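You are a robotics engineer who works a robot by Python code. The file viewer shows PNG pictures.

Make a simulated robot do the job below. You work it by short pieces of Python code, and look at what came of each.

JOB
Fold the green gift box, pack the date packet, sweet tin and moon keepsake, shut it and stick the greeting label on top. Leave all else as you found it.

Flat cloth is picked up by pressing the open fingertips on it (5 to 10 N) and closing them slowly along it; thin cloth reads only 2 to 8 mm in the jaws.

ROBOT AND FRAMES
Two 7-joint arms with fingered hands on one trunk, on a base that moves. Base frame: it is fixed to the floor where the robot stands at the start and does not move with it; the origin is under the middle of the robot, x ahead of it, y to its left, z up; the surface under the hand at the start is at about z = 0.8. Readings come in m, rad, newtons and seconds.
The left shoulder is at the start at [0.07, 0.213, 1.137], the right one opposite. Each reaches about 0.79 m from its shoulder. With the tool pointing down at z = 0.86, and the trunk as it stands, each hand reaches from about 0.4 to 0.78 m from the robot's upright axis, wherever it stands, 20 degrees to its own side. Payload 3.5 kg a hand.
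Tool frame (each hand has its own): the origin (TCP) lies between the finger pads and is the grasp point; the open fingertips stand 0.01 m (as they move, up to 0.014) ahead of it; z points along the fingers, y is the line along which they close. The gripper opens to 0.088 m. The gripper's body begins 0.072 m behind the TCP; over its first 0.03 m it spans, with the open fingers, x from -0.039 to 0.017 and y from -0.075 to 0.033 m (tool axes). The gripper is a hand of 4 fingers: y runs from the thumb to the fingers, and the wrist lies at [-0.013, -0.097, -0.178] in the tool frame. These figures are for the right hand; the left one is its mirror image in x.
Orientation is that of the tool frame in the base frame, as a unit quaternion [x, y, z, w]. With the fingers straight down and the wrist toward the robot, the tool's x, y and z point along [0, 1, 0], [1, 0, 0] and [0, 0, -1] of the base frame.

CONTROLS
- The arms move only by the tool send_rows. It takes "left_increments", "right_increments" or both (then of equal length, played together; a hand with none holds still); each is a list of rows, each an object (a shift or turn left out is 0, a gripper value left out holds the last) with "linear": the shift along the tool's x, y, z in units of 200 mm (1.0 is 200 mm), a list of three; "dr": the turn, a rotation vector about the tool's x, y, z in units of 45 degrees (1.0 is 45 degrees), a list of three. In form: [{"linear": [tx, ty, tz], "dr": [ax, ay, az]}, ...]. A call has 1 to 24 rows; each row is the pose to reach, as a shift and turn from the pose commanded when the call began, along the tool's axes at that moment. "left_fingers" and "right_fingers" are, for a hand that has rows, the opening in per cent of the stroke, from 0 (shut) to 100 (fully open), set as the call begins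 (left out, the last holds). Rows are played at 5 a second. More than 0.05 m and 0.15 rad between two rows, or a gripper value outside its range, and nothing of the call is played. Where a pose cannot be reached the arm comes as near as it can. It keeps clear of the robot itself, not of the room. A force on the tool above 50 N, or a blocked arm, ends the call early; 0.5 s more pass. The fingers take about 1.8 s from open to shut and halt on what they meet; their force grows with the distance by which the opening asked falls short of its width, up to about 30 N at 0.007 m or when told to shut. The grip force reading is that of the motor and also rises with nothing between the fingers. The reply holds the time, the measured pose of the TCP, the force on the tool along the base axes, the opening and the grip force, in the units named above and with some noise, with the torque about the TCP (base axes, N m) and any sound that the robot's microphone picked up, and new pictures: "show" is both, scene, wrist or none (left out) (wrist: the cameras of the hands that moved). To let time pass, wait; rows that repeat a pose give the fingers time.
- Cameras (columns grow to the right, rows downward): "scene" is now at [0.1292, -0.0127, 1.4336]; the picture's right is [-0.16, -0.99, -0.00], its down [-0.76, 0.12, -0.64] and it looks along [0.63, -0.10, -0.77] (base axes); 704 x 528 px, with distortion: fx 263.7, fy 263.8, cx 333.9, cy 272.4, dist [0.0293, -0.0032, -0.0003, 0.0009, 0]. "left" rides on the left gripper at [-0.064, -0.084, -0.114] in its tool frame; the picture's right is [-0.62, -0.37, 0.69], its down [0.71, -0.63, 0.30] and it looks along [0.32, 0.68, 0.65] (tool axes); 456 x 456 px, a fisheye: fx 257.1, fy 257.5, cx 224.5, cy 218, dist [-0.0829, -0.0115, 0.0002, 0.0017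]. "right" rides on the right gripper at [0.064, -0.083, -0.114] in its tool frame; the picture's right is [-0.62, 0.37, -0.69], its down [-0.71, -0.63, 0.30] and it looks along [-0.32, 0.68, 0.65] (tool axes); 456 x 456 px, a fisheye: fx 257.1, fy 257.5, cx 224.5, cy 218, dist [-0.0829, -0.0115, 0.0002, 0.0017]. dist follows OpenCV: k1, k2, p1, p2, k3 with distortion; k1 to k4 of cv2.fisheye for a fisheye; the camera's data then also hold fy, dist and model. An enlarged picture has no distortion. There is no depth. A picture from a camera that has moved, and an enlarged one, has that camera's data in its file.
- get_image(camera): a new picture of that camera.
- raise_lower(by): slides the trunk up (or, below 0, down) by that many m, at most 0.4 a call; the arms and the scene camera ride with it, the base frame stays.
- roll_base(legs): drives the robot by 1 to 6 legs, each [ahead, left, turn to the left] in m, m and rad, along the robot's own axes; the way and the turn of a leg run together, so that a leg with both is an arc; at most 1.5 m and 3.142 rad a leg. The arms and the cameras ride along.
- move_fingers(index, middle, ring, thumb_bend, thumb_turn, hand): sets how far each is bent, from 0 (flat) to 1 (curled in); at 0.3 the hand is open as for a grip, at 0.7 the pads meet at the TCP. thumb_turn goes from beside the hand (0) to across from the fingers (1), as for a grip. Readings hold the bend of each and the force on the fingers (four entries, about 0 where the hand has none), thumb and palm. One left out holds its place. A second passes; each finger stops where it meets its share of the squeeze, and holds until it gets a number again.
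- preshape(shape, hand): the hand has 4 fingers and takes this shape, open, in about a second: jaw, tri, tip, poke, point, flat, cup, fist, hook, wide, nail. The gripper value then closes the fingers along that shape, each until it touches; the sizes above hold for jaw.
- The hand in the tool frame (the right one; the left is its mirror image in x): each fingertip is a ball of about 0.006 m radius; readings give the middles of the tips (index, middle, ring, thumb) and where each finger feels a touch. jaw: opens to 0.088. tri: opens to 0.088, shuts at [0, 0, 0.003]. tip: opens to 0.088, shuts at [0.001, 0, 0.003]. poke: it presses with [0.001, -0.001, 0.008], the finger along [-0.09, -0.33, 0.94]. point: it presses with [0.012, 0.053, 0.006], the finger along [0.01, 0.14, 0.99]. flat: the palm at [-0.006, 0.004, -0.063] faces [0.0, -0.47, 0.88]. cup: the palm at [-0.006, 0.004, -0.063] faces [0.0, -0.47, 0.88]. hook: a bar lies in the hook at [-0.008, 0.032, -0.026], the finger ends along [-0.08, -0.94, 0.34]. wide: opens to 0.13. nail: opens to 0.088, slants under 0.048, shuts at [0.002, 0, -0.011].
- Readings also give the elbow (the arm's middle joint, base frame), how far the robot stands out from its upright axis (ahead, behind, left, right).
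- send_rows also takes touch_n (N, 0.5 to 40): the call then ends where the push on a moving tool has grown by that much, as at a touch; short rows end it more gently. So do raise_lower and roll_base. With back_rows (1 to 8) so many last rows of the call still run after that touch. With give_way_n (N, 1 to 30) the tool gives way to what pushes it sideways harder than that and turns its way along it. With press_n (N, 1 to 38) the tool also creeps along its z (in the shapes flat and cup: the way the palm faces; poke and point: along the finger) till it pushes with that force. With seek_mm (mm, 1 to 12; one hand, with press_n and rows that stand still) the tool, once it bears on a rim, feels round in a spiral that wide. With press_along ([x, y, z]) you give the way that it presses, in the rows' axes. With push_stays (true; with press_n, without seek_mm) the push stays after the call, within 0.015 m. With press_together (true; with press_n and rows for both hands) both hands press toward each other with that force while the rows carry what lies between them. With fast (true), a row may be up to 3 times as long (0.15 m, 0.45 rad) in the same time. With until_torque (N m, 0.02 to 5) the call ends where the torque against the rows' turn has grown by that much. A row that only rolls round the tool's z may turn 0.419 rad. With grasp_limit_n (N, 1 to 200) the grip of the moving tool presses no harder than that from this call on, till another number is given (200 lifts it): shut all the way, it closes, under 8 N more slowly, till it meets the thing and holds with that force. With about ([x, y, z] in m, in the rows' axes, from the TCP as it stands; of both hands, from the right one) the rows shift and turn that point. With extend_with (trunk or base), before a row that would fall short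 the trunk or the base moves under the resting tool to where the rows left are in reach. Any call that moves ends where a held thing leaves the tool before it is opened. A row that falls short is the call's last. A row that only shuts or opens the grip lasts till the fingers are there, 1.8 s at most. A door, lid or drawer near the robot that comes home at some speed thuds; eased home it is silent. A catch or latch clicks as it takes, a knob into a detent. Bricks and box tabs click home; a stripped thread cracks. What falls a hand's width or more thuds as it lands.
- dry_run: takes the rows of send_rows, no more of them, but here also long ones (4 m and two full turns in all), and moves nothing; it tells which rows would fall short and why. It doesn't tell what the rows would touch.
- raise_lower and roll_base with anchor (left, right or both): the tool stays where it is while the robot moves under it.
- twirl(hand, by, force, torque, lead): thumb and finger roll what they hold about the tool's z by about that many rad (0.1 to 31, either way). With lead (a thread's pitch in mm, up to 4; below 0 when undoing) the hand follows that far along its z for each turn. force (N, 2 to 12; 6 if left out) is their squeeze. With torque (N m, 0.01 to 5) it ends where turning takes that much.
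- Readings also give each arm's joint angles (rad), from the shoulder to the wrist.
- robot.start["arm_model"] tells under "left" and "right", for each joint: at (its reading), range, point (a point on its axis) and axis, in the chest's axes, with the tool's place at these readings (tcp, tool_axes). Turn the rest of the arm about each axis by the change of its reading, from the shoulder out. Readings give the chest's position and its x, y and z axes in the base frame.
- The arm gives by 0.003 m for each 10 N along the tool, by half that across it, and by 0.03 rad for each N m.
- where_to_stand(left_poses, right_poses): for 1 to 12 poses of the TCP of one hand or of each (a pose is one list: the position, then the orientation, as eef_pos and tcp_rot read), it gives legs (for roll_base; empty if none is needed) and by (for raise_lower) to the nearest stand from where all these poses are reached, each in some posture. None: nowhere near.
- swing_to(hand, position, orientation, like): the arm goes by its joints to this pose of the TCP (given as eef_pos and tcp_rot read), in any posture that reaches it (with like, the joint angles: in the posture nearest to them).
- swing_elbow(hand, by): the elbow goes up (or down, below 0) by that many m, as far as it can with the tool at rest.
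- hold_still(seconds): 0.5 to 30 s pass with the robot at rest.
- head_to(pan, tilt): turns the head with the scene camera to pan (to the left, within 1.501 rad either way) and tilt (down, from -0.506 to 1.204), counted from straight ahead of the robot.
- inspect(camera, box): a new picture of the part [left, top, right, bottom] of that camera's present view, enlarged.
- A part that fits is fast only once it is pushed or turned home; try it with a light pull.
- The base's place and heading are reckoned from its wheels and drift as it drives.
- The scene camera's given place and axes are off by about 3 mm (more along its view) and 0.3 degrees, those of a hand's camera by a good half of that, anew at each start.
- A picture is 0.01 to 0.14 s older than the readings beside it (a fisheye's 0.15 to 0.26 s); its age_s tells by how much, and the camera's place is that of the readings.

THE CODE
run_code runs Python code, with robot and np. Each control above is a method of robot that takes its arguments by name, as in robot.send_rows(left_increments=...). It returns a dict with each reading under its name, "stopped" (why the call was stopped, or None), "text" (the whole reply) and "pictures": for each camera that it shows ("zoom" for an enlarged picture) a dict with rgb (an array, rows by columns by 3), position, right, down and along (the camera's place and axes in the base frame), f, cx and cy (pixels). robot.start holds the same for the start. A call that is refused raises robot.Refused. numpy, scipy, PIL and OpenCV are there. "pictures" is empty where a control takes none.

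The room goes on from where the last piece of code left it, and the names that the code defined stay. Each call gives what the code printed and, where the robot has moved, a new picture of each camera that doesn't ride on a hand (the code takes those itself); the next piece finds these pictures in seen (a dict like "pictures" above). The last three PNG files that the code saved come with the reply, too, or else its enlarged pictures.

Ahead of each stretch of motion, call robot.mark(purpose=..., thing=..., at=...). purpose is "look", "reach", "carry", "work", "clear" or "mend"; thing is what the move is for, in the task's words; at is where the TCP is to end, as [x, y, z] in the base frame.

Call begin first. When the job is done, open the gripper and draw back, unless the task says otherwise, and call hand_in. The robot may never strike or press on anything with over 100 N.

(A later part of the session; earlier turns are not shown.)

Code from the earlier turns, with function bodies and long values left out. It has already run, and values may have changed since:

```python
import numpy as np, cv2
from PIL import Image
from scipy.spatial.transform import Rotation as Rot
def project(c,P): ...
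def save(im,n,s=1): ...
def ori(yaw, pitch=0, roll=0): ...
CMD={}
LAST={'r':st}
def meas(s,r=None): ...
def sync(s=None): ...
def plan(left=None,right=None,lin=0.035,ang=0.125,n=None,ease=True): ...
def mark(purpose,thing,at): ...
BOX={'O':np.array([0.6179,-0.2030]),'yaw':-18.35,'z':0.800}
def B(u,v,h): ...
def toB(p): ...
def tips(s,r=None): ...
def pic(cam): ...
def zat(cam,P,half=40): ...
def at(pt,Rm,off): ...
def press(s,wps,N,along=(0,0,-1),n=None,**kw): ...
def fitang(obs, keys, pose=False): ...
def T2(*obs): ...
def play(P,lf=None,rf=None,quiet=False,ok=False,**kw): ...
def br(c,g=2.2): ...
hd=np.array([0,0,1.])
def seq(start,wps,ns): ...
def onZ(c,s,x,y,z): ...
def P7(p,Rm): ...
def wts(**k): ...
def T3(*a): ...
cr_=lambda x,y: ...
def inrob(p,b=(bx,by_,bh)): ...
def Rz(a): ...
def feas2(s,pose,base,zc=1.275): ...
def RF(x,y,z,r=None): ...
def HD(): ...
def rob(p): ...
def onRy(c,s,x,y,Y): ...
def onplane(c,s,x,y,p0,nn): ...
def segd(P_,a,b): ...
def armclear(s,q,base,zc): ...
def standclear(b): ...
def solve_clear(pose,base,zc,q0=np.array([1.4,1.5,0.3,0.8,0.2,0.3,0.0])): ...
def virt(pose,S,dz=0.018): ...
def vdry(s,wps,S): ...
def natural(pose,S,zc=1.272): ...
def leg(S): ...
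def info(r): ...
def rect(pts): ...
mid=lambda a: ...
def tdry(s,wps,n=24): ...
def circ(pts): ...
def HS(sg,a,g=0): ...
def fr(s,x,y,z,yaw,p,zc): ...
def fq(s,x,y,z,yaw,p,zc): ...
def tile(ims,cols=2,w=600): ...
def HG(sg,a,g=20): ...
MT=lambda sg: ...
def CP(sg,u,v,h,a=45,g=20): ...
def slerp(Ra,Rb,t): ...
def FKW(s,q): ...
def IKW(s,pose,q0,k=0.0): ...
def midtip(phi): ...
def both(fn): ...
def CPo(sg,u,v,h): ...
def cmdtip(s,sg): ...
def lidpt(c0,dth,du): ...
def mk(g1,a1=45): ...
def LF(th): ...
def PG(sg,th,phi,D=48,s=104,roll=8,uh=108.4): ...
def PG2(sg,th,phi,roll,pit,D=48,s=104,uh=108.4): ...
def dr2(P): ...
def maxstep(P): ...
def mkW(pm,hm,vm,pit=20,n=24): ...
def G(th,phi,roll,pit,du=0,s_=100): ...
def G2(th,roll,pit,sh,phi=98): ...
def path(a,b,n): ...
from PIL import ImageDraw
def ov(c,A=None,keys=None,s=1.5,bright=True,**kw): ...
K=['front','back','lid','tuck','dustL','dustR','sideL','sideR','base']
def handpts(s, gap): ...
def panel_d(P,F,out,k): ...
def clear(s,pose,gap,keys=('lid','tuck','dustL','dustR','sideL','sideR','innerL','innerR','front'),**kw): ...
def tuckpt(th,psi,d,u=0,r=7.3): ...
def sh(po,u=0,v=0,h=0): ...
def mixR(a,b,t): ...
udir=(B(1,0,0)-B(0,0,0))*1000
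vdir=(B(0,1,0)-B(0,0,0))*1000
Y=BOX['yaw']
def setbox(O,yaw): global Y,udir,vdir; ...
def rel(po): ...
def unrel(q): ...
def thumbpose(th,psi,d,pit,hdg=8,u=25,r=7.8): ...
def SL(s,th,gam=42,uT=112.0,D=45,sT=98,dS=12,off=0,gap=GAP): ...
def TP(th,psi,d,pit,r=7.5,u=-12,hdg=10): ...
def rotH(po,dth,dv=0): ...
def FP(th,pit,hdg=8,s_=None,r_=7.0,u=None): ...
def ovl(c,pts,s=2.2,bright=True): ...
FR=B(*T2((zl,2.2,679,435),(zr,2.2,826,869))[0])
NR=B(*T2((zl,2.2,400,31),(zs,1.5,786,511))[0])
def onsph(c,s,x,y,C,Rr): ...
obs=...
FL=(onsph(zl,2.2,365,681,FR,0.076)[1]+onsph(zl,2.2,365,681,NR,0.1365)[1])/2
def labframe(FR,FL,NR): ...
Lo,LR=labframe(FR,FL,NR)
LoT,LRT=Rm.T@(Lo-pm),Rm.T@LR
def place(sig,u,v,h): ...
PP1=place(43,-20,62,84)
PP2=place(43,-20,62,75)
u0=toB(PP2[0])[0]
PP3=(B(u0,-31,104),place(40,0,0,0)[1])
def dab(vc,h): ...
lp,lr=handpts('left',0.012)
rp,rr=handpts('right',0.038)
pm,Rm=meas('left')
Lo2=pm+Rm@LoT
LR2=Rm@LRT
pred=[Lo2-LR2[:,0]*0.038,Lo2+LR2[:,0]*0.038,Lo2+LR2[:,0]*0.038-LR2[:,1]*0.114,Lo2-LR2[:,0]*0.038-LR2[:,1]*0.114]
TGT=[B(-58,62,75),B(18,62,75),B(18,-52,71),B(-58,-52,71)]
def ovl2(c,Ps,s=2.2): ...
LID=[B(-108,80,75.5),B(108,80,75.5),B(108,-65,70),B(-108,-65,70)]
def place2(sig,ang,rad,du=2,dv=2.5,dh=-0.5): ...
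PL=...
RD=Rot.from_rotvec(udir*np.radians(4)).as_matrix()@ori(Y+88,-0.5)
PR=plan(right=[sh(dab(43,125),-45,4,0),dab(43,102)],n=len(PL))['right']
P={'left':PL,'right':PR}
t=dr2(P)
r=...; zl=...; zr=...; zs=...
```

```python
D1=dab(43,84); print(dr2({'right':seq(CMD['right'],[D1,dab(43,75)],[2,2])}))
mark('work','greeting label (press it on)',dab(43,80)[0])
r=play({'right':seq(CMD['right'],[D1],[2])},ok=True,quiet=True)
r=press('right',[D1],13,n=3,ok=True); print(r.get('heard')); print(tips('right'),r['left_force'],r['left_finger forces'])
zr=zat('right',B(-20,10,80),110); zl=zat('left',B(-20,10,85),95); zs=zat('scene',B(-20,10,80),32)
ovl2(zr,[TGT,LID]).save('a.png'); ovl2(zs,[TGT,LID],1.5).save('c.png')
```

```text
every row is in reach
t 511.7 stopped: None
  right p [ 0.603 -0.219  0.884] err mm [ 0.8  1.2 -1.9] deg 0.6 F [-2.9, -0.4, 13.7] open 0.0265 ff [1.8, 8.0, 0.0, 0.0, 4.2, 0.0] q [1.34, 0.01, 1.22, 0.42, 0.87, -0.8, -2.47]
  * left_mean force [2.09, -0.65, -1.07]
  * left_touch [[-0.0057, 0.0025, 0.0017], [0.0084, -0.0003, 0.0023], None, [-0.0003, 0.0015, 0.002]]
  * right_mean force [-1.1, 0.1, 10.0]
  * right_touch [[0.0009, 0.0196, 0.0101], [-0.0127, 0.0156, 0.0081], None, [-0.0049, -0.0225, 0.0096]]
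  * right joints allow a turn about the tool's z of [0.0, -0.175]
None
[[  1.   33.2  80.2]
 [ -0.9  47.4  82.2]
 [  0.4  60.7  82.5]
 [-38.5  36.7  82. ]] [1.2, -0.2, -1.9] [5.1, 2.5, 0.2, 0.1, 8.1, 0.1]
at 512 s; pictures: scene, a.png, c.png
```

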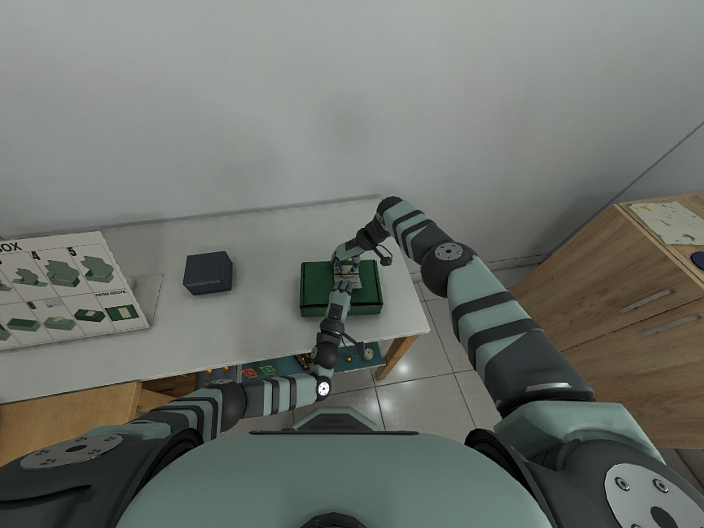

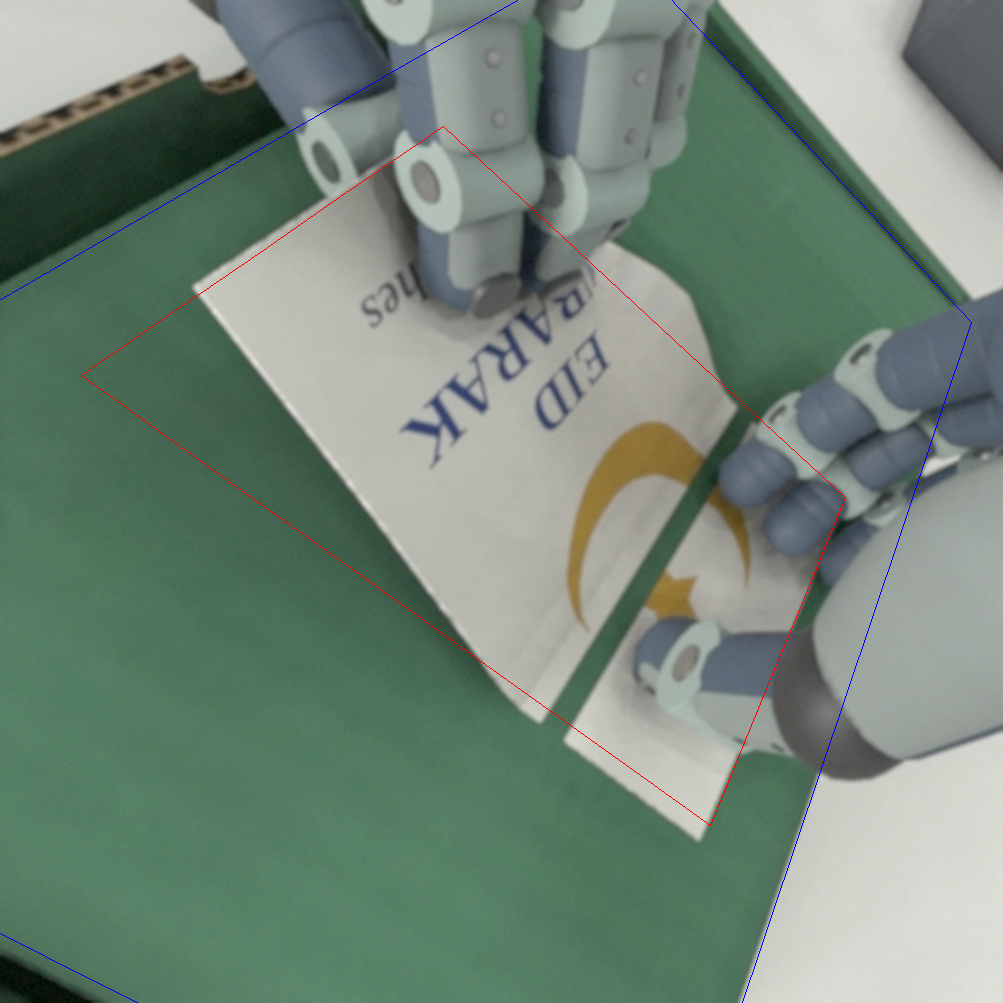

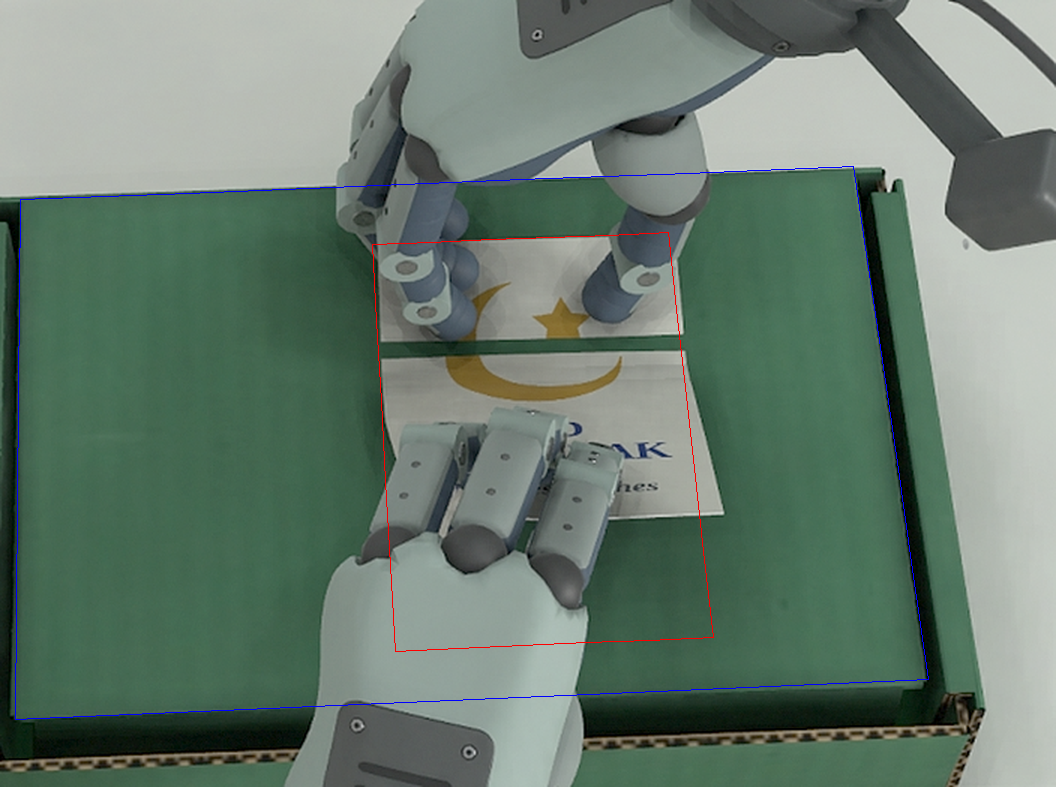

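```python
L0=CMD['left']
PL=[sh(L0,0,1.5,0),sh(L0,0,1,1.5),sh(L0,2,-8,3),sh(L0,6,-22,5),sh(L0,12,-40,9),sh(L0,18,-52,14)]
t=dr2({'left':PL}); print(t)
if 'every row' in t:
    mark('clear','greeting label',PL[-1][0])
    r=play({'left':PL},lf=12,grasp_limit_n=200,ok=True); print(r.get('heard'),r['right_force'],r['right_finger forces'])
    zr=zat('right',B(-20,0,80),120); zl=zat('left',B(-20,-10,80),70); zs=zat('scene',B(-20,10,80),32)
    ovl2(zr,[TGT,LID]).save('a.png'); save(br(zl,1.8),'b.png',2.2); ovl2(zs,[TGT,LID],1.5).save('c.png')
```

```text
every row is in reach
t 514.1 stopped: None
  left p [ 0.489 -0.176  0.918] err mm [-2.6 -0.5  0.4] deg 0.6 F [0.6, 0.5, -0.1] open 0.0144 ff [0.1, 0.0, 0.0, 0.0, 0.6, 0.0] q [0.25, 0.22, 1.63, 1.42, -1.27, -0.1, -2.66]
  * left_touch [None, None, None, [-0.0003, -0.008, 0.0017]]
  * right_touch [None, [-0.0131, 0.0181, 0.009], None, None]
  * left joints allow a turn about the tool's z of [2.269, -0.698]
None [-2.4, -0.4, 14.5] [0.0, 14.1, 0.1, 0.0, 0.0, 0.0]
at 514 s; pictures: scene, a.png, b.png, c.png
```

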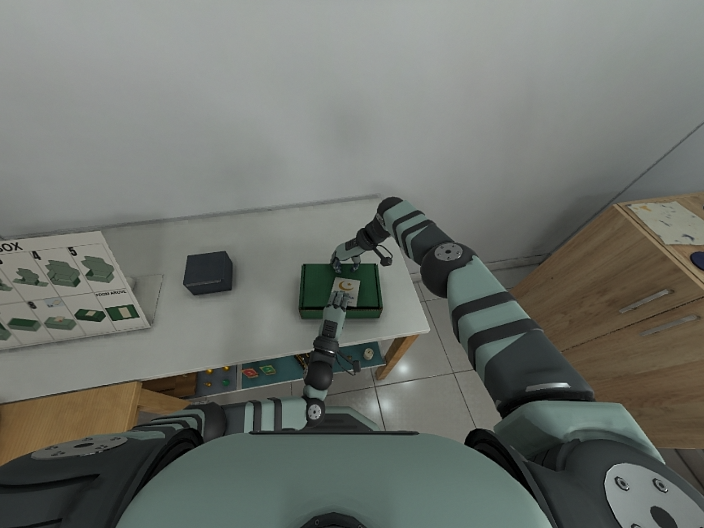

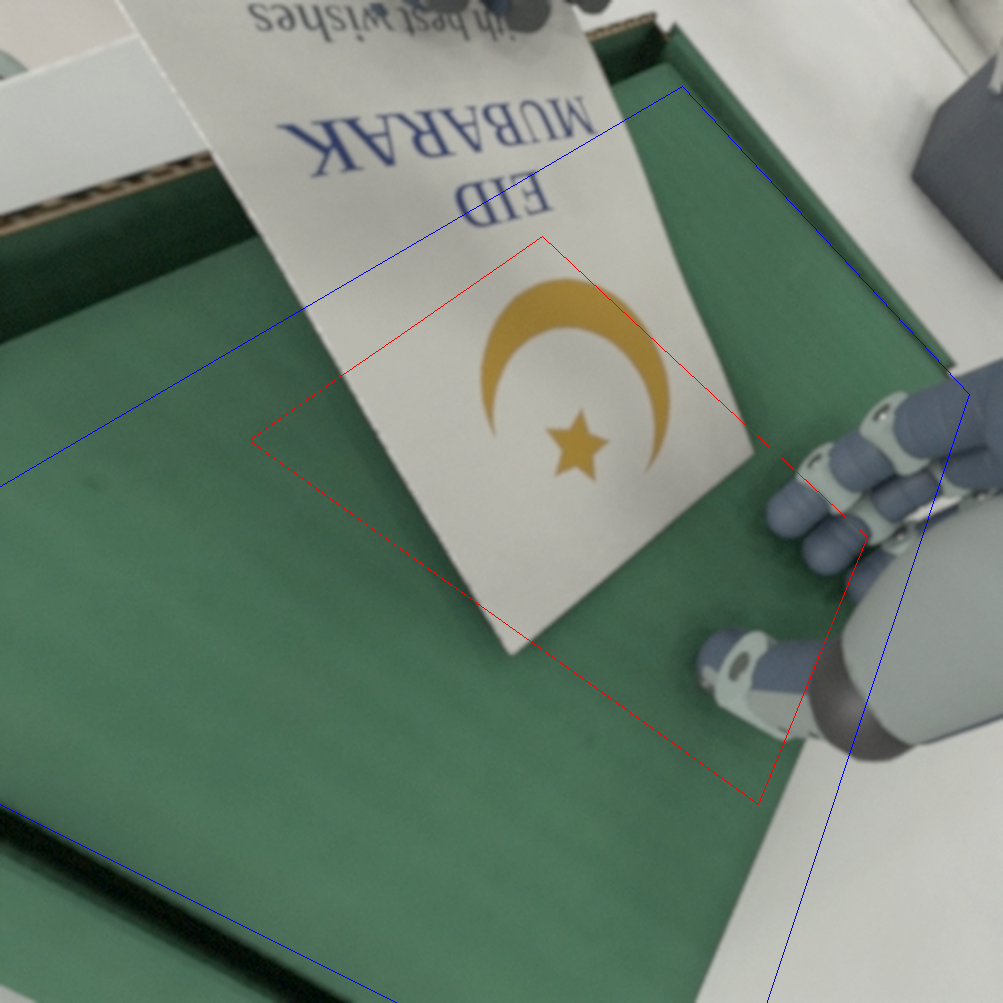

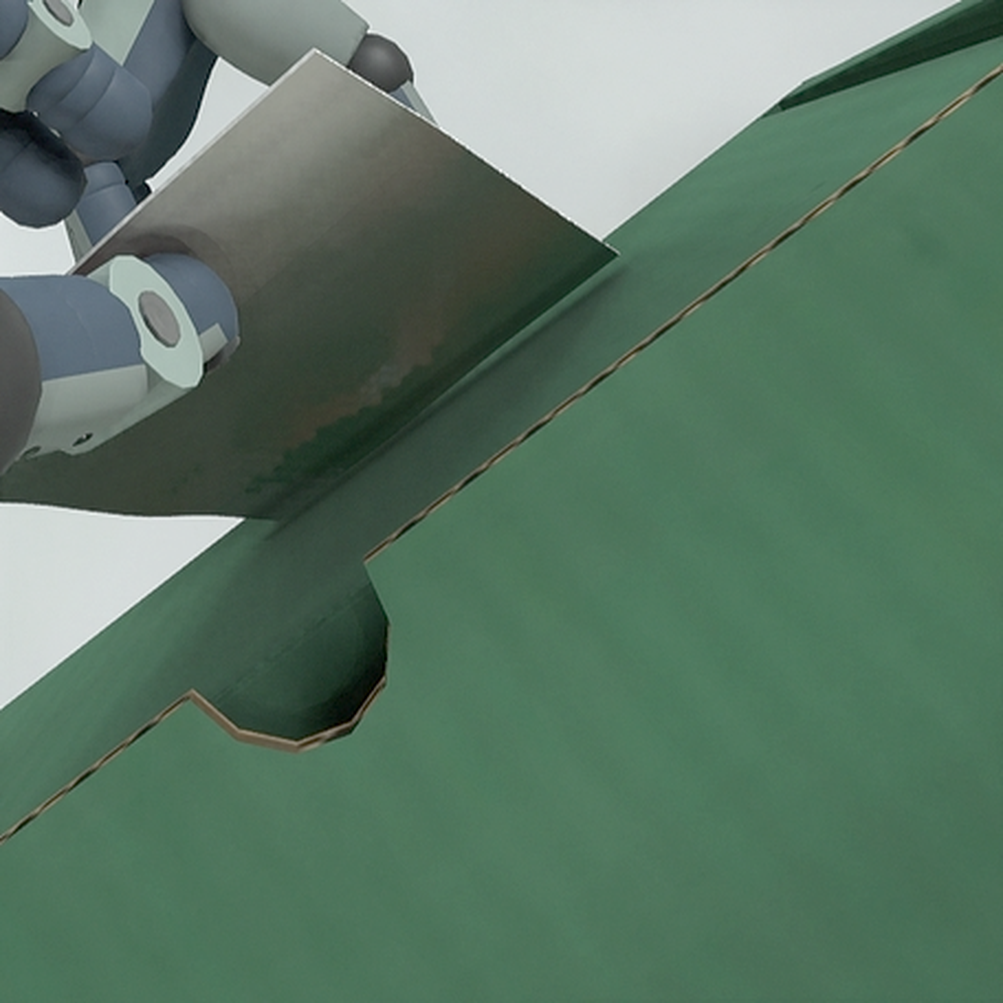

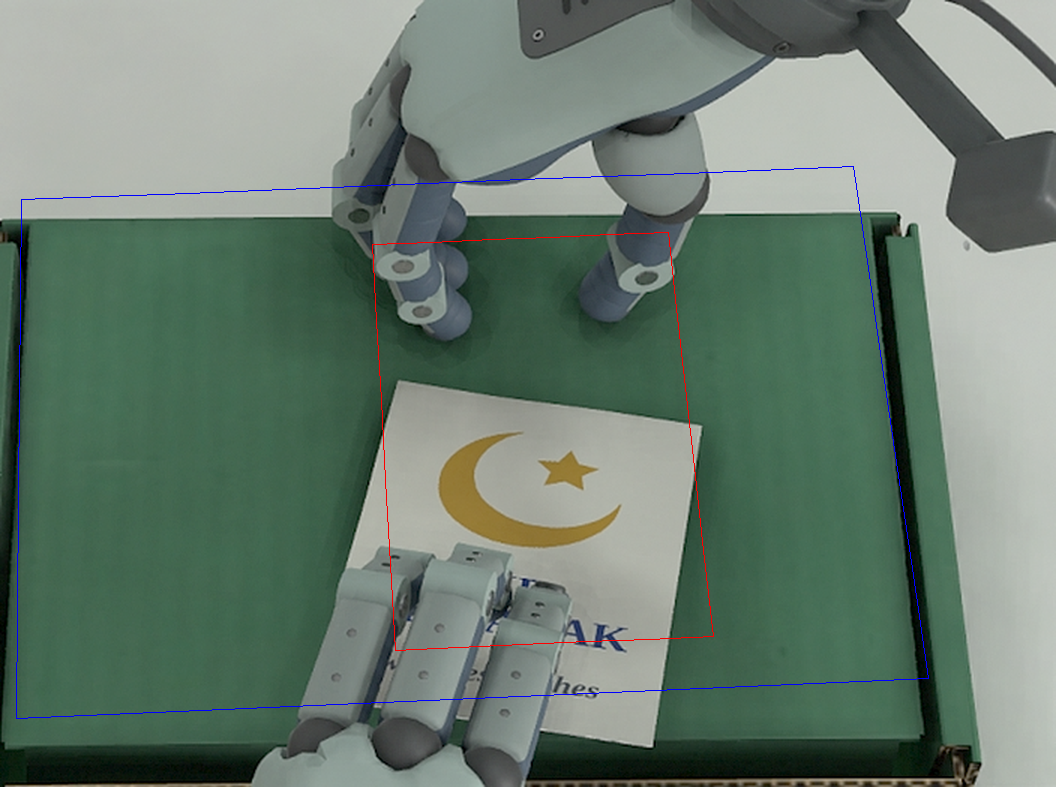

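```python
cs=zat('scene',B(0,-5,70),55); cl=pic('left')
E=[onZ(zs,1.5,398,381,0.8735),onZ(zs,1.5,702,426,0.8735)]
obs=[(zs,1.5,899,214,'back',-115.5,73),(zs,1.5,6,748,'lid',108,145),(zs,1.5,923,739,'lid',-108,145),(zs,1.5,30,220,'lid',108,0),(zs,1.5,862,213,'lid',-108,0)]
fitang(obs,[],True); setbox(BOX['O'],BOX['yaw']); print([toB(e).round(1) for e in E],tips('left'),LAST['r']['left_bend'])
TGT=[B(-58,62,75),B(18,62,75),B(18,-52,71),B(-58,-52,71)]; LID=[B(-108,80,75.5),B(108,80,75.5),B(108,-65,70),B(-108,-65,70)]
ov(cs,keys=K).save('a.png'); zl2=zat('left',meas('left')[0],30); save(br(zl2,1.9),'b.png',2.2); zr2=zat('right',meas('left')[0],45); save(br(zr2,1.7),'c.png',2.2)
```

```text
{} pose [  0.82 -10.61  -2.02] res mm [-0.7, 0.0, -0.5, -0.4, -0.1, -0.9, -0.1, 0.9, 1.4, 0.4]
{'O': array([ 0.56 , -0.188]), 'yaw': np.float64(-16.66812739565401), 'z': 0.8}
[array([13.9, 31.8, 73.5]), array([-61.2,  17.7,  73.5])] [[-16.7 -64.5 128.7]
 [ -3.2 -60.3 128.3]
 [ 11.7 -59.1 129.7]
 [ -9.6 -76.  104.4]] [0.63, 0.62, 0.63, 0.63, 1.0]
at 514 s; pictures: a.png, b.png, c.png
```

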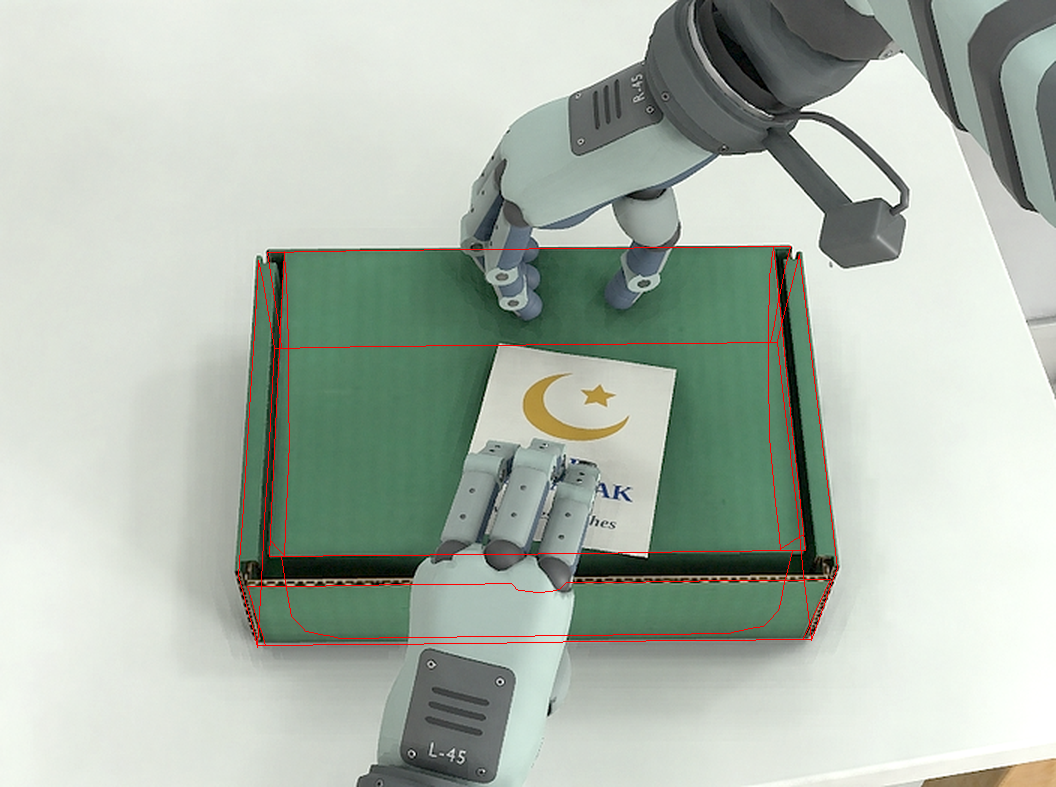

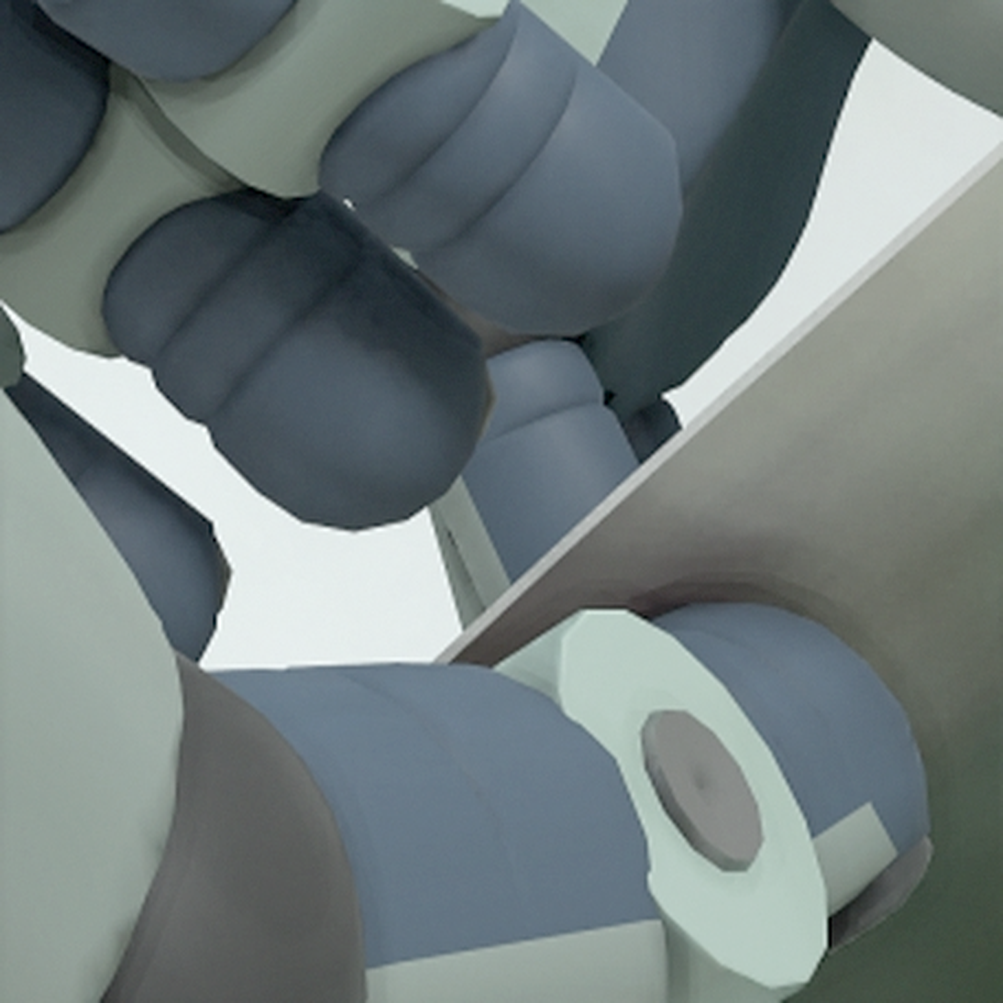

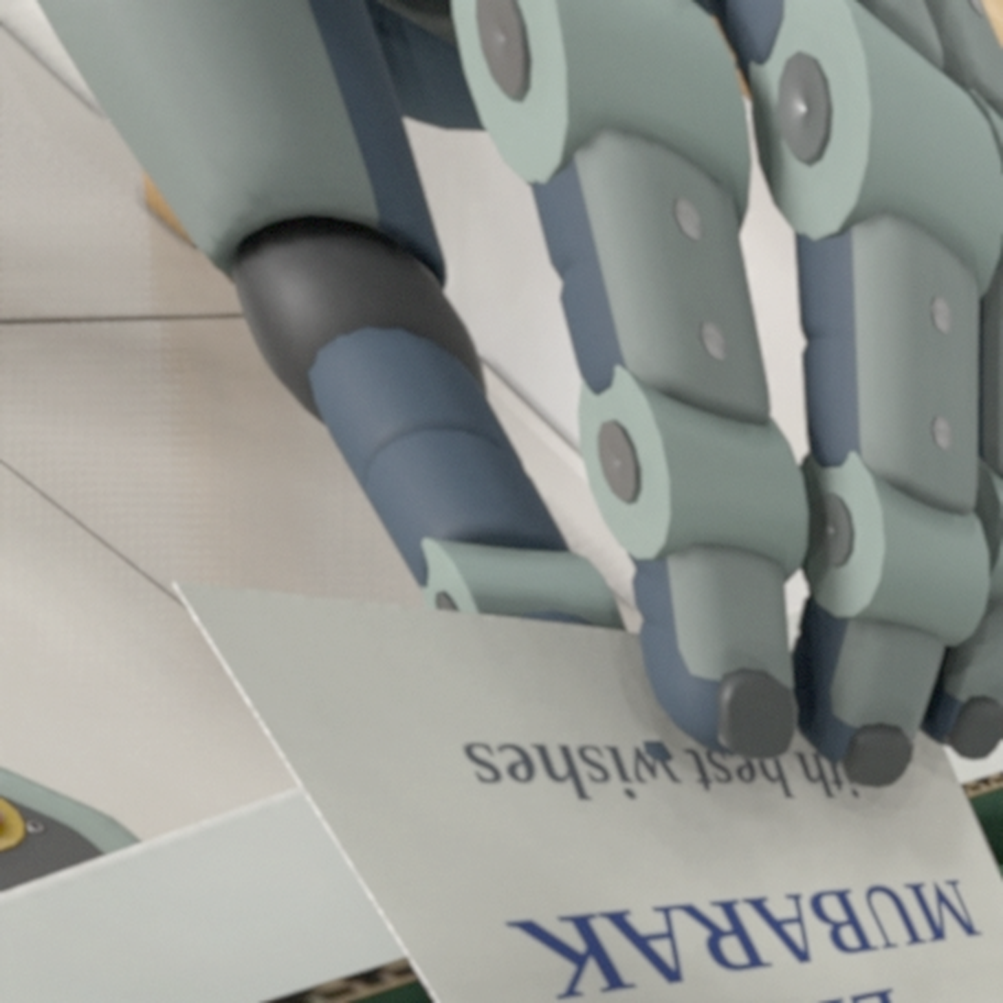

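```python
sync('right'); R0=CMD['right']; L0=CMD['left']
RD=Rot.from_rotvec(udir*np.radians(3)).as_matrix()@ori(Y+80,-0.5)
RWt=(B(-105,45,135),ori(Y+72,4))
mark('mend','greeting label (pinch it again and lay it anew)',B(-22,-12,155))
r=play({'left':[L0]},lf=0,grasp_limit_n=8,ok=True); print(r['left_gripper_force'])
Lh=toB(L0[0]); print(Lh)
Rn=Rz(8)@L0[1]
W=[(B(-11,-62,135),mixR(L0[1],Rn,0.1)),(B(-13,-50,155),mixR(L0[1],Rn,0.3)),(B(-17,-32,167),mixR(L0[1],Rn,0.7)),(B(-22,-13,163),Rn)]
PL=seq(L0,W,[2,2,2,2]); PR=seq(R0,[sh(R0,-5,0,25),RWt],[2,6]); P={'left':PL,'right':PR}; t=dr2(P); print(t,maxstep(P))
print([round((np.linalg.norm((pl[0]+lp@pl[1].T)[:,None]-(po[0]+rp@po[1].T)[None],axis=2)-lr[:,None]-rr[None]).min()*1000) for pl,po in zip(PL,PR)])
zs=zat('scene',B(-20,0,80),34); ovl2(zs,[TGT,LID],1.5).save('c.png'); zl=zat('left',B(-20,-30,90),85); save(br(zl,1.8),'b.png',2.2)
```

```text
t 515.8 stopped: None
  left p [ 0.489 -0.176  0.918] err mm [-2.6 -0.3  0.6] deg 0.5 F [-0.6, 0.6, 0.0] open 0.0026 ff [3.1, 1.0, 0.3, 0.0, 3.4, 0.0] q [0.25, 0.22, 1.63, 1.42, -1.27, -0.1, -2.67]
  * left_mean force [0.03, -0.24, 0.08]
  * left_touch [[-0.0036, -0.0021, 0.0021], [0.009, -0.0024, 0.0017], None, [-0.0004, -0.0035, 0.0021]]
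  * right_mean force [-2.26, 0.92, 14.17]
  * right_touch [None, [-0.0133, 0.0176, 0.0101], None, None]
  * left joints allow a turn about the tool's z of [2.269, -0.698]
8.1
[ -8.479 -69.528 117.789]
every row is in reach [np.float64(0.028), np.float64(0.056)]
[85, 82, 77, 73, 68, 62, 58, 56]
at 516 s; pictures: scene, c.png, b.png
```

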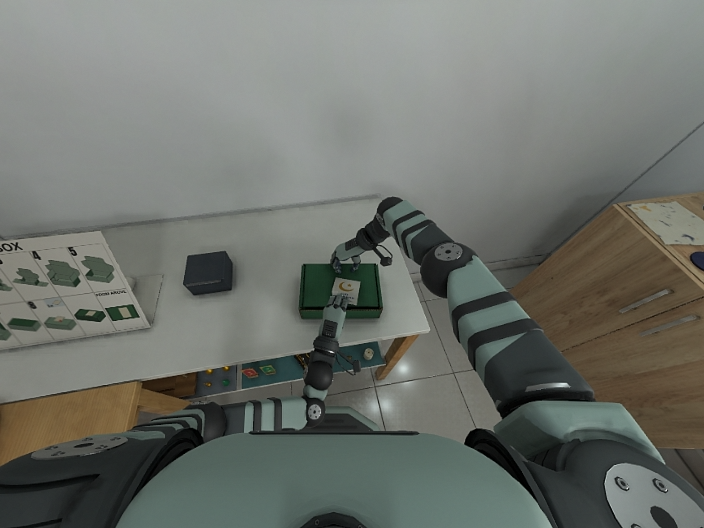

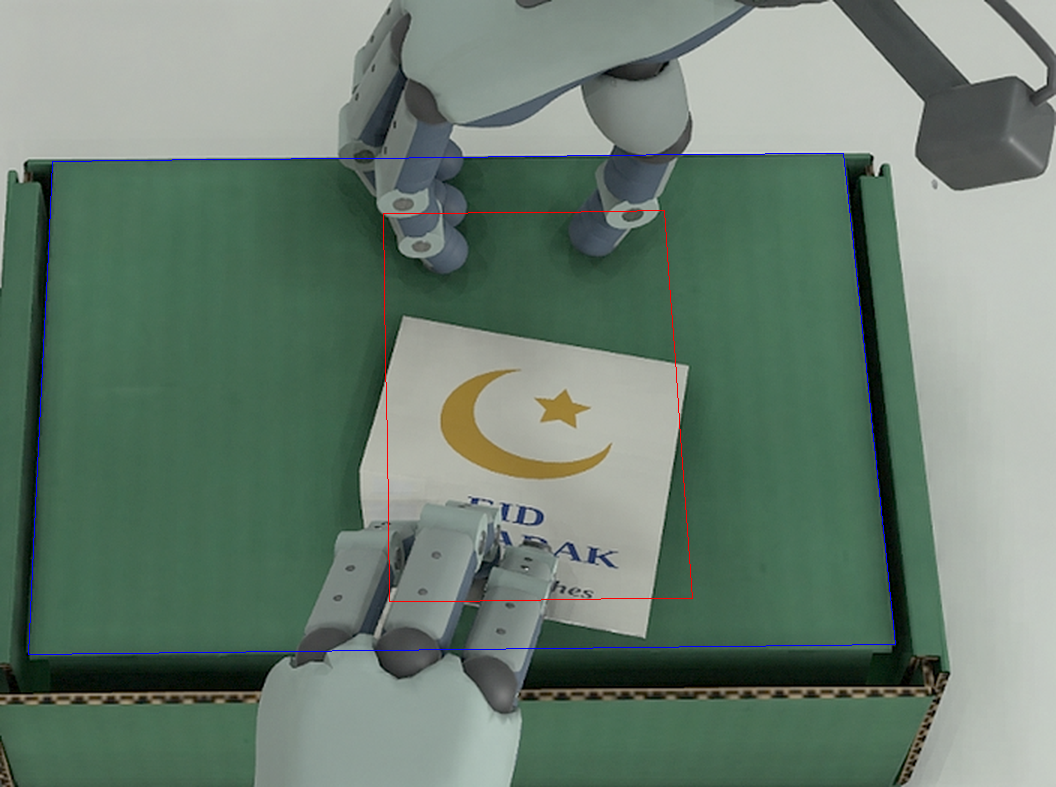

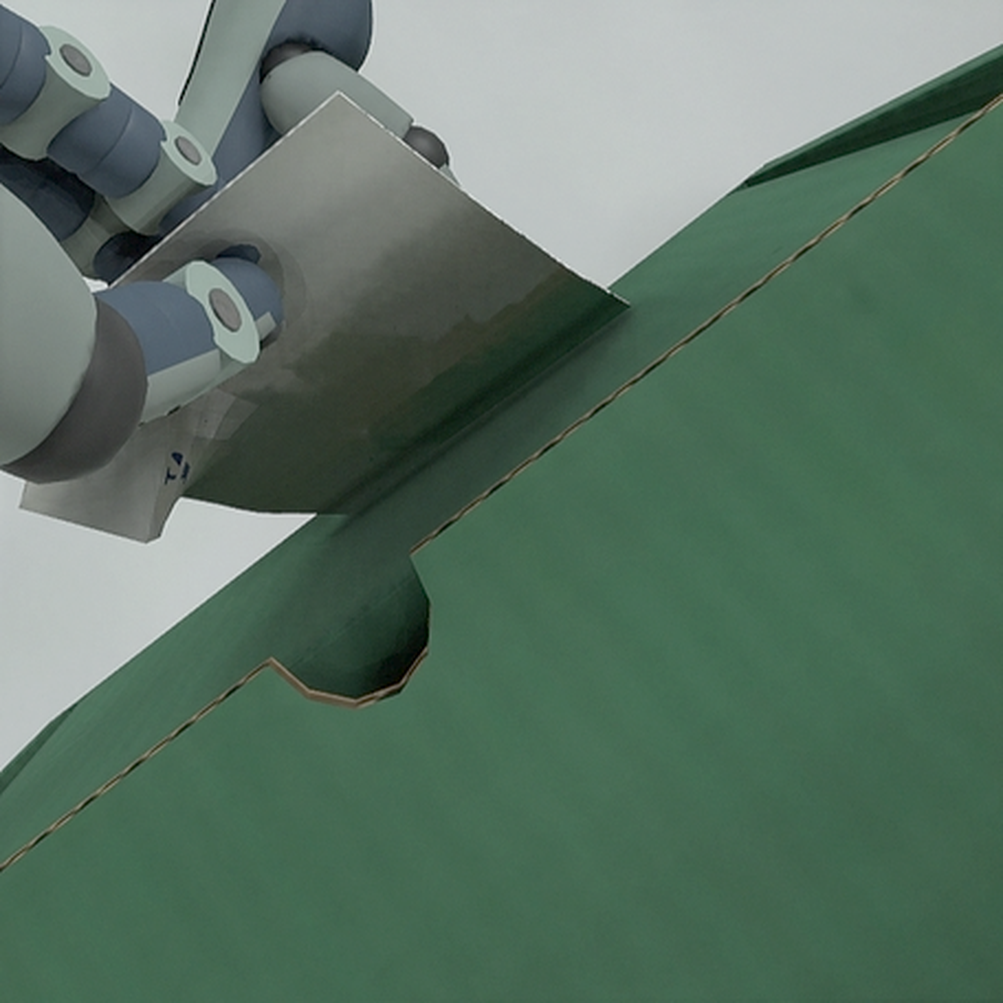

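```python
L0=CMD['left']
W=[(B(-9.5,-62,131),L0[1]),(B(-11,-52,145),mixR(L0[1],Rn,0.1)),(B(-13,-44,158),mixR(L0[1],Rn,0.25)),(B(-15,-37,168),mixR(L0[1],Rn,0.4))]
r=play({'left':seq(L0,W,[1,1,1,1])},touch_n=4); print(r.get('heard'),r['right_force'])
zs=zat('scene',B(-20,0,90),34); ovl2(zs,[TGT,LID],1.5).save('c.png'); zl=zat('left',B(-20,-10,110),95); save(br(zl,1.8),'b.png',2.2)
```

```text
t 518.7 stopped: None
  left p [ 0.518 -0.193  0.97 ] err mm [-3.  -1.4  1.5] deg 0.6 F [0.1, -0.1, 0.5] open 0.0 ff [4.0, 1.5, 0.2, 0.1, 5.1, 0.0] q [0.34, 0.2, 1.65, 1.55, -1.27, 0.04, -2.79]
  * left_touch [[-0.004, -0.0029, 0.0017], [0.0101, -0.003, 0.0023], None, [0.0002, -0.0031, 0.0027]]
  * right_touch [None, [-0.0137, 0.0177, 0.0102], None, None]
  * left joints allow a turn about the tool's z of [2.793, -0.698]
None [-1.9, 1.2, 14.9]
at 519 s; pictures: scene, c.png, b.png
```

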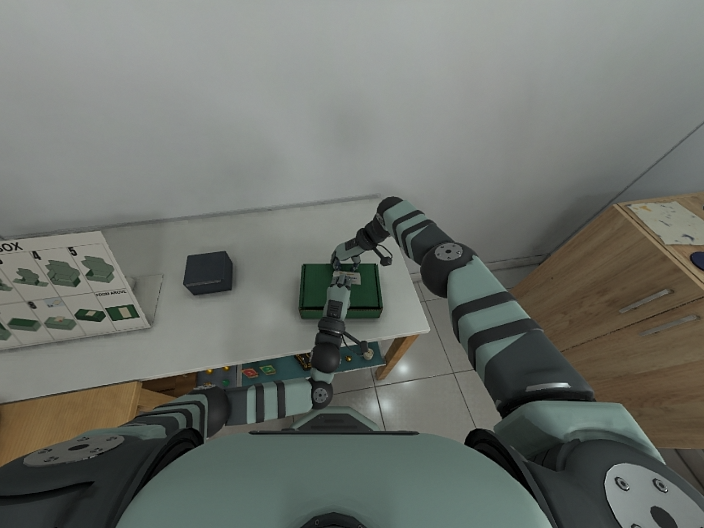

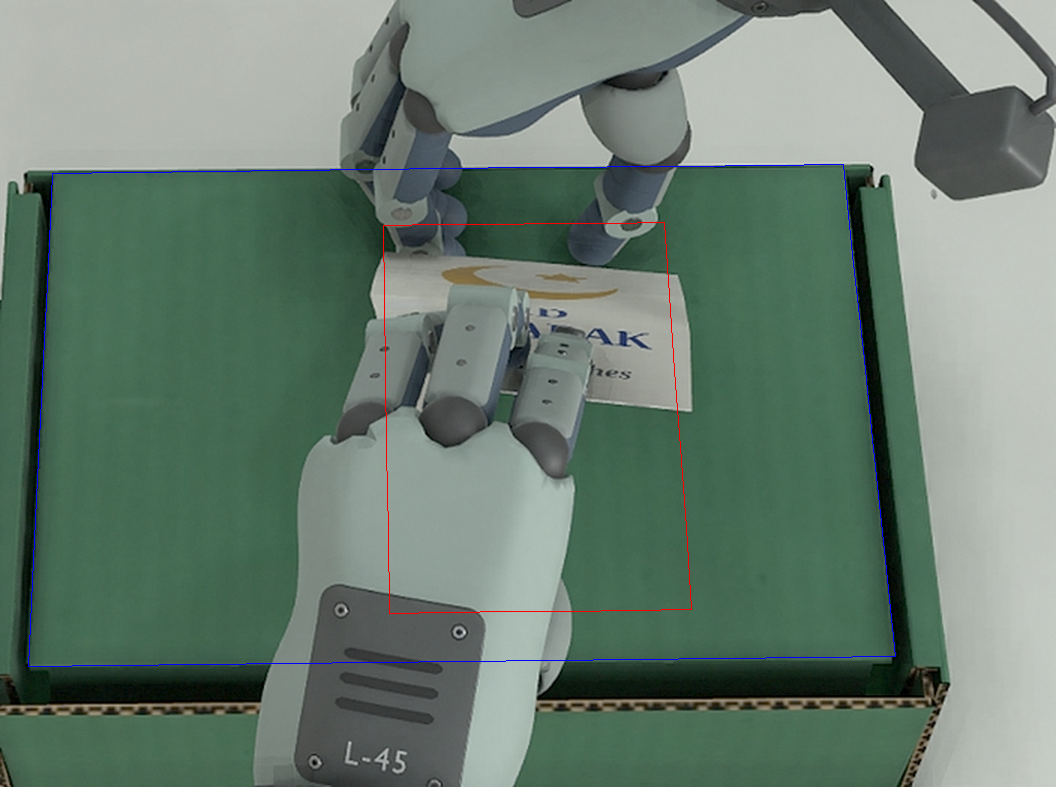

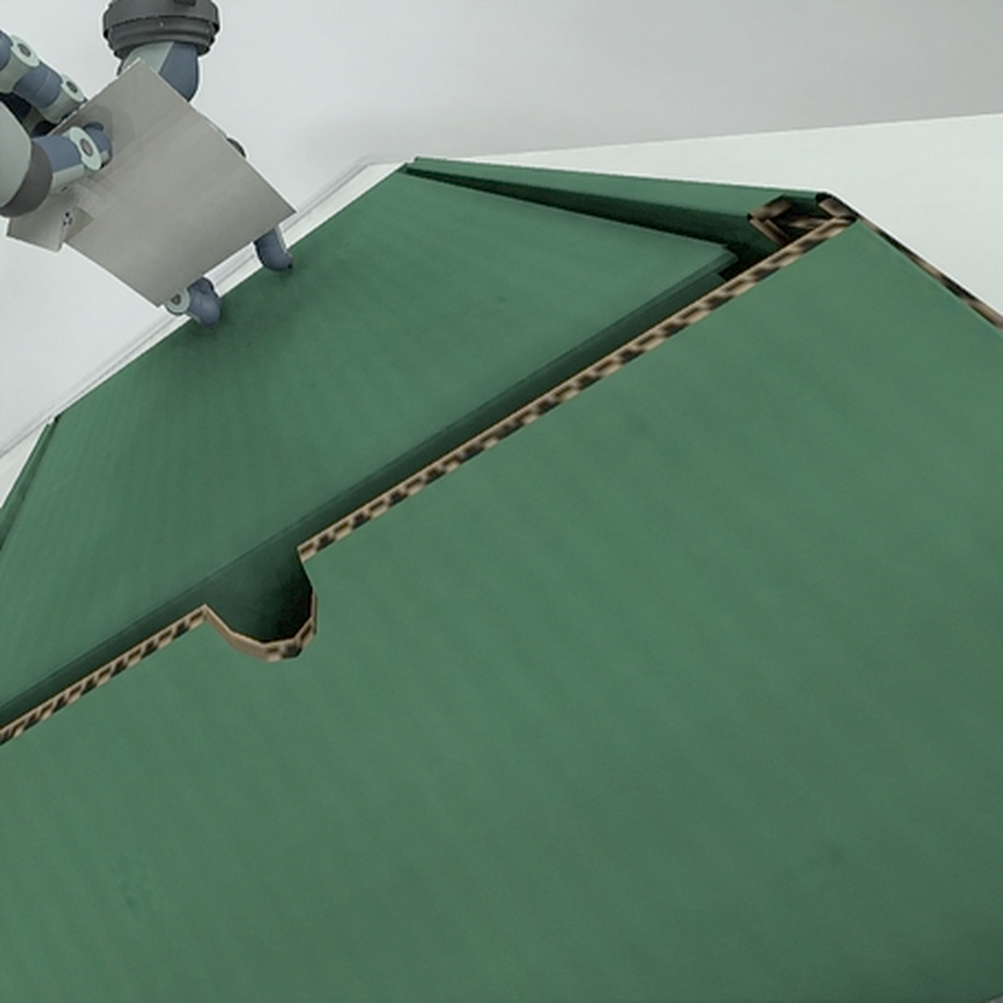

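```python
a=T2((zs,1.5,384,253),(zl,2.2,158,307)); b=T2((zs,1.5,679,276),(zl,2.2,296,212)); c=T2((zs,1.5,692,411),(zl,2.2,138,58)); print(a,b,c,np.linalg.norm(a[0]-b[0]),np.linalg.norm(b[0]-c[0]))
FL,FR,NR=B(*a[0]),B(*b[0]),B(*c[0])
Lo,LR=labframe(FR,FL,NR); pm,Rm=meas('left'); LoT,LRT=Rm.T@(Lo-pm),Rm.T@LR; tl=(LR.T@(pm-Lo)*1000); print('tcp in label',tl.round(1),'slope',np.degrees(np.arcsin(-LR[2,1])))
err=toB(pm)-toB(CMD['left'][0]); print('err',err.round(1))
SIG=np.degrees(np.arcsin(-LR[2,1]))+2
PP1=place(SIG,-20-err[0],62-err[1],85-err[2]); A_p=Rz(-Y)@PP1[1]; print(toB(PP1[0]).round(1),A_p.round(2))
R0=CMD['right']; L0=CMD['left']
PR=seq(R0,[sh(R0,-3,14,14),sh(R0,-40,16,40),RWt],[2,2,3]); PL=seq(L0,[sh(L0,0,0,1),sh(PP1,0,-6,8),PP1],[2,3,2]); P={'left':PL,'right':PR}; t=dr2(P); print(t,maxstep(P))
def labpts(po): 
    o=po[0]+po[1]@LoT; Rr=po[1]@LRT; return np.array([o+Rr[:,0]*x-Rr[:,1]*y for x in np.linspace(-0.038,0.038,9) for y in np.linspace(0,0.114,12)])
print([round((np.linalg.norm(labpts(pl)[:,None]-(po[0]+rp@po[1].T)[None],axis=2)-rr[None]).min()*1000) for pl,po in zip(PL,PR)])
```

```text
(array([17.4, 41.1, 94.2]), [0.0007, 0.0007]) (array([-58.7,  32.7,  94.1]), [0.0002, 0.0002]) (array([-50.1, -51.2, 169.8]), [0.0005, 0.0005]) 76.5622622445288 113.32987249617818
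tcp in label [  -4.8 -107.1   -5.1] slope 41.911051220524094
err [-2.2 -2.5  1.5]
[-22.7  -9.1 161.5] [[ 0.13  0.44  0.89]
 [ 0.99  0.   -0.14]
 [-0.06  0.9  -0.43]]
every row is in reach [np.float64(0.035), np.float64(0.111)]
[6, 12, 16, 23, 18, 22, 32]
at 519 s; pictures: scene
```

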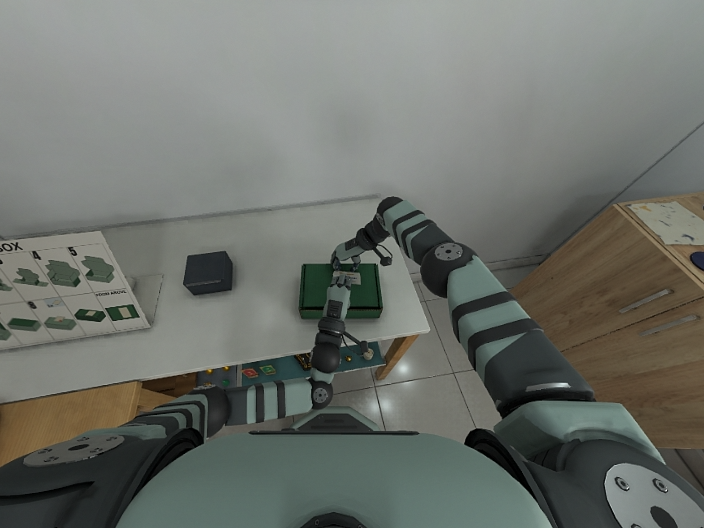

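```python
PR=[sh(R0,0,2,7),sh(R0,-3,14,14)]+PR[2:]; P={'left':PL,'right':PR}
r=play(P,ok=True); print(r.get('heard'))
zs=zat('scene',B(-20,10,90),34); zl=zat('left',B(-20,30,105),85)
pm,Rm=meas('left'); Lo2=pm+Rm@LoT; LR2=Rm@LRT
pred=[Lo2-LR2[:,0]*0.038,Lo2+LR2[:,0]*0.038,Lo2+LR2[:,0]*0.038-LR2[:,1]*0.114,Lo2-LR2[:,0]*0.038-LR2[:,1]*0.114]; print([toB(p).round(1) for p in pred])
ovl2(zl,[pred,TGT,LID]).save('b.png'); ovl2(zs,[pred,TGT,LID],1.5).save('c.png')
for pit_drop,hh,vv in ((0,108,-33),(12,97,-33),(16,94,-33)):
    po=(B(-22,vv,hh),place(SIG+pit_drop,0,0,0)[1]); print(pit_drop,dr2({'left':seq(CMD['left'],[(B(-22,-33,110),PP1[1]),po,sh(po,0,-35,3)],[5,3,4])}),clear('left',po,0.012,keys=('lid','front')),clear('left',sh(po,0,-20,2),0.026,keys=('lid','front')))
```

```text
t 521.4 stopped: None
  left p [ 0.544 -0.209  0.962] err mm [-1.6 -1.8  0.9] deg 0.5 F [0.1, -0.2, -1.2] open 0.0 ff [4.3, 1.7, 0.2, 0.1, 5.2, 0.1] q [0.34, 0.08, 1.73, 1.42, -1.28, 0.08, -2.81]
  right p [ 0.57  -0.301  0.931] err mm [-3.8  0.6 -3.9] deg 0.9 F [-0.2, 0.0, -1.1] open 0.0273 ff [0.1, 0.0, 0.0, 0.0, 0.0, 0.0] q [1.21, 0.61, 1.82, 1.21, 0.98, -0.19, -2.32]
  * left_touch [[-0.004, -0.0017, 0.0013], [0.0099, -0.0023, 0.0023], None, [-0.0007, -0.0027, 0.0022]]
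  * left joints allow a turn about the tool's z of [3.142, -0.349]
  * right joints allow a turn about the tool's z of [1.571, -1.047]
None
[array([-58.6,  63. ,  84.2]), array([17.4, 63.6, 84.2]), array([ 18. , -18.3, 163.5]), array([-58. , -18.9, 163.5])]
0 every row is in reach {'lid': (14, 35), 'front': (9, 35)} {'front': (11, 35)}
12 every row is in reach {'lid': (12, 35), 'front': (6, 35)} {'lid': (12, 30), 'front': (8, 32)}
16 every row is in reach {'lid': (12, 30), 'front': (6, 35)} {'lid': (10, 30), 'front': (7, 32)}
at 521 s; pictures: scene, b.png, c.png
```

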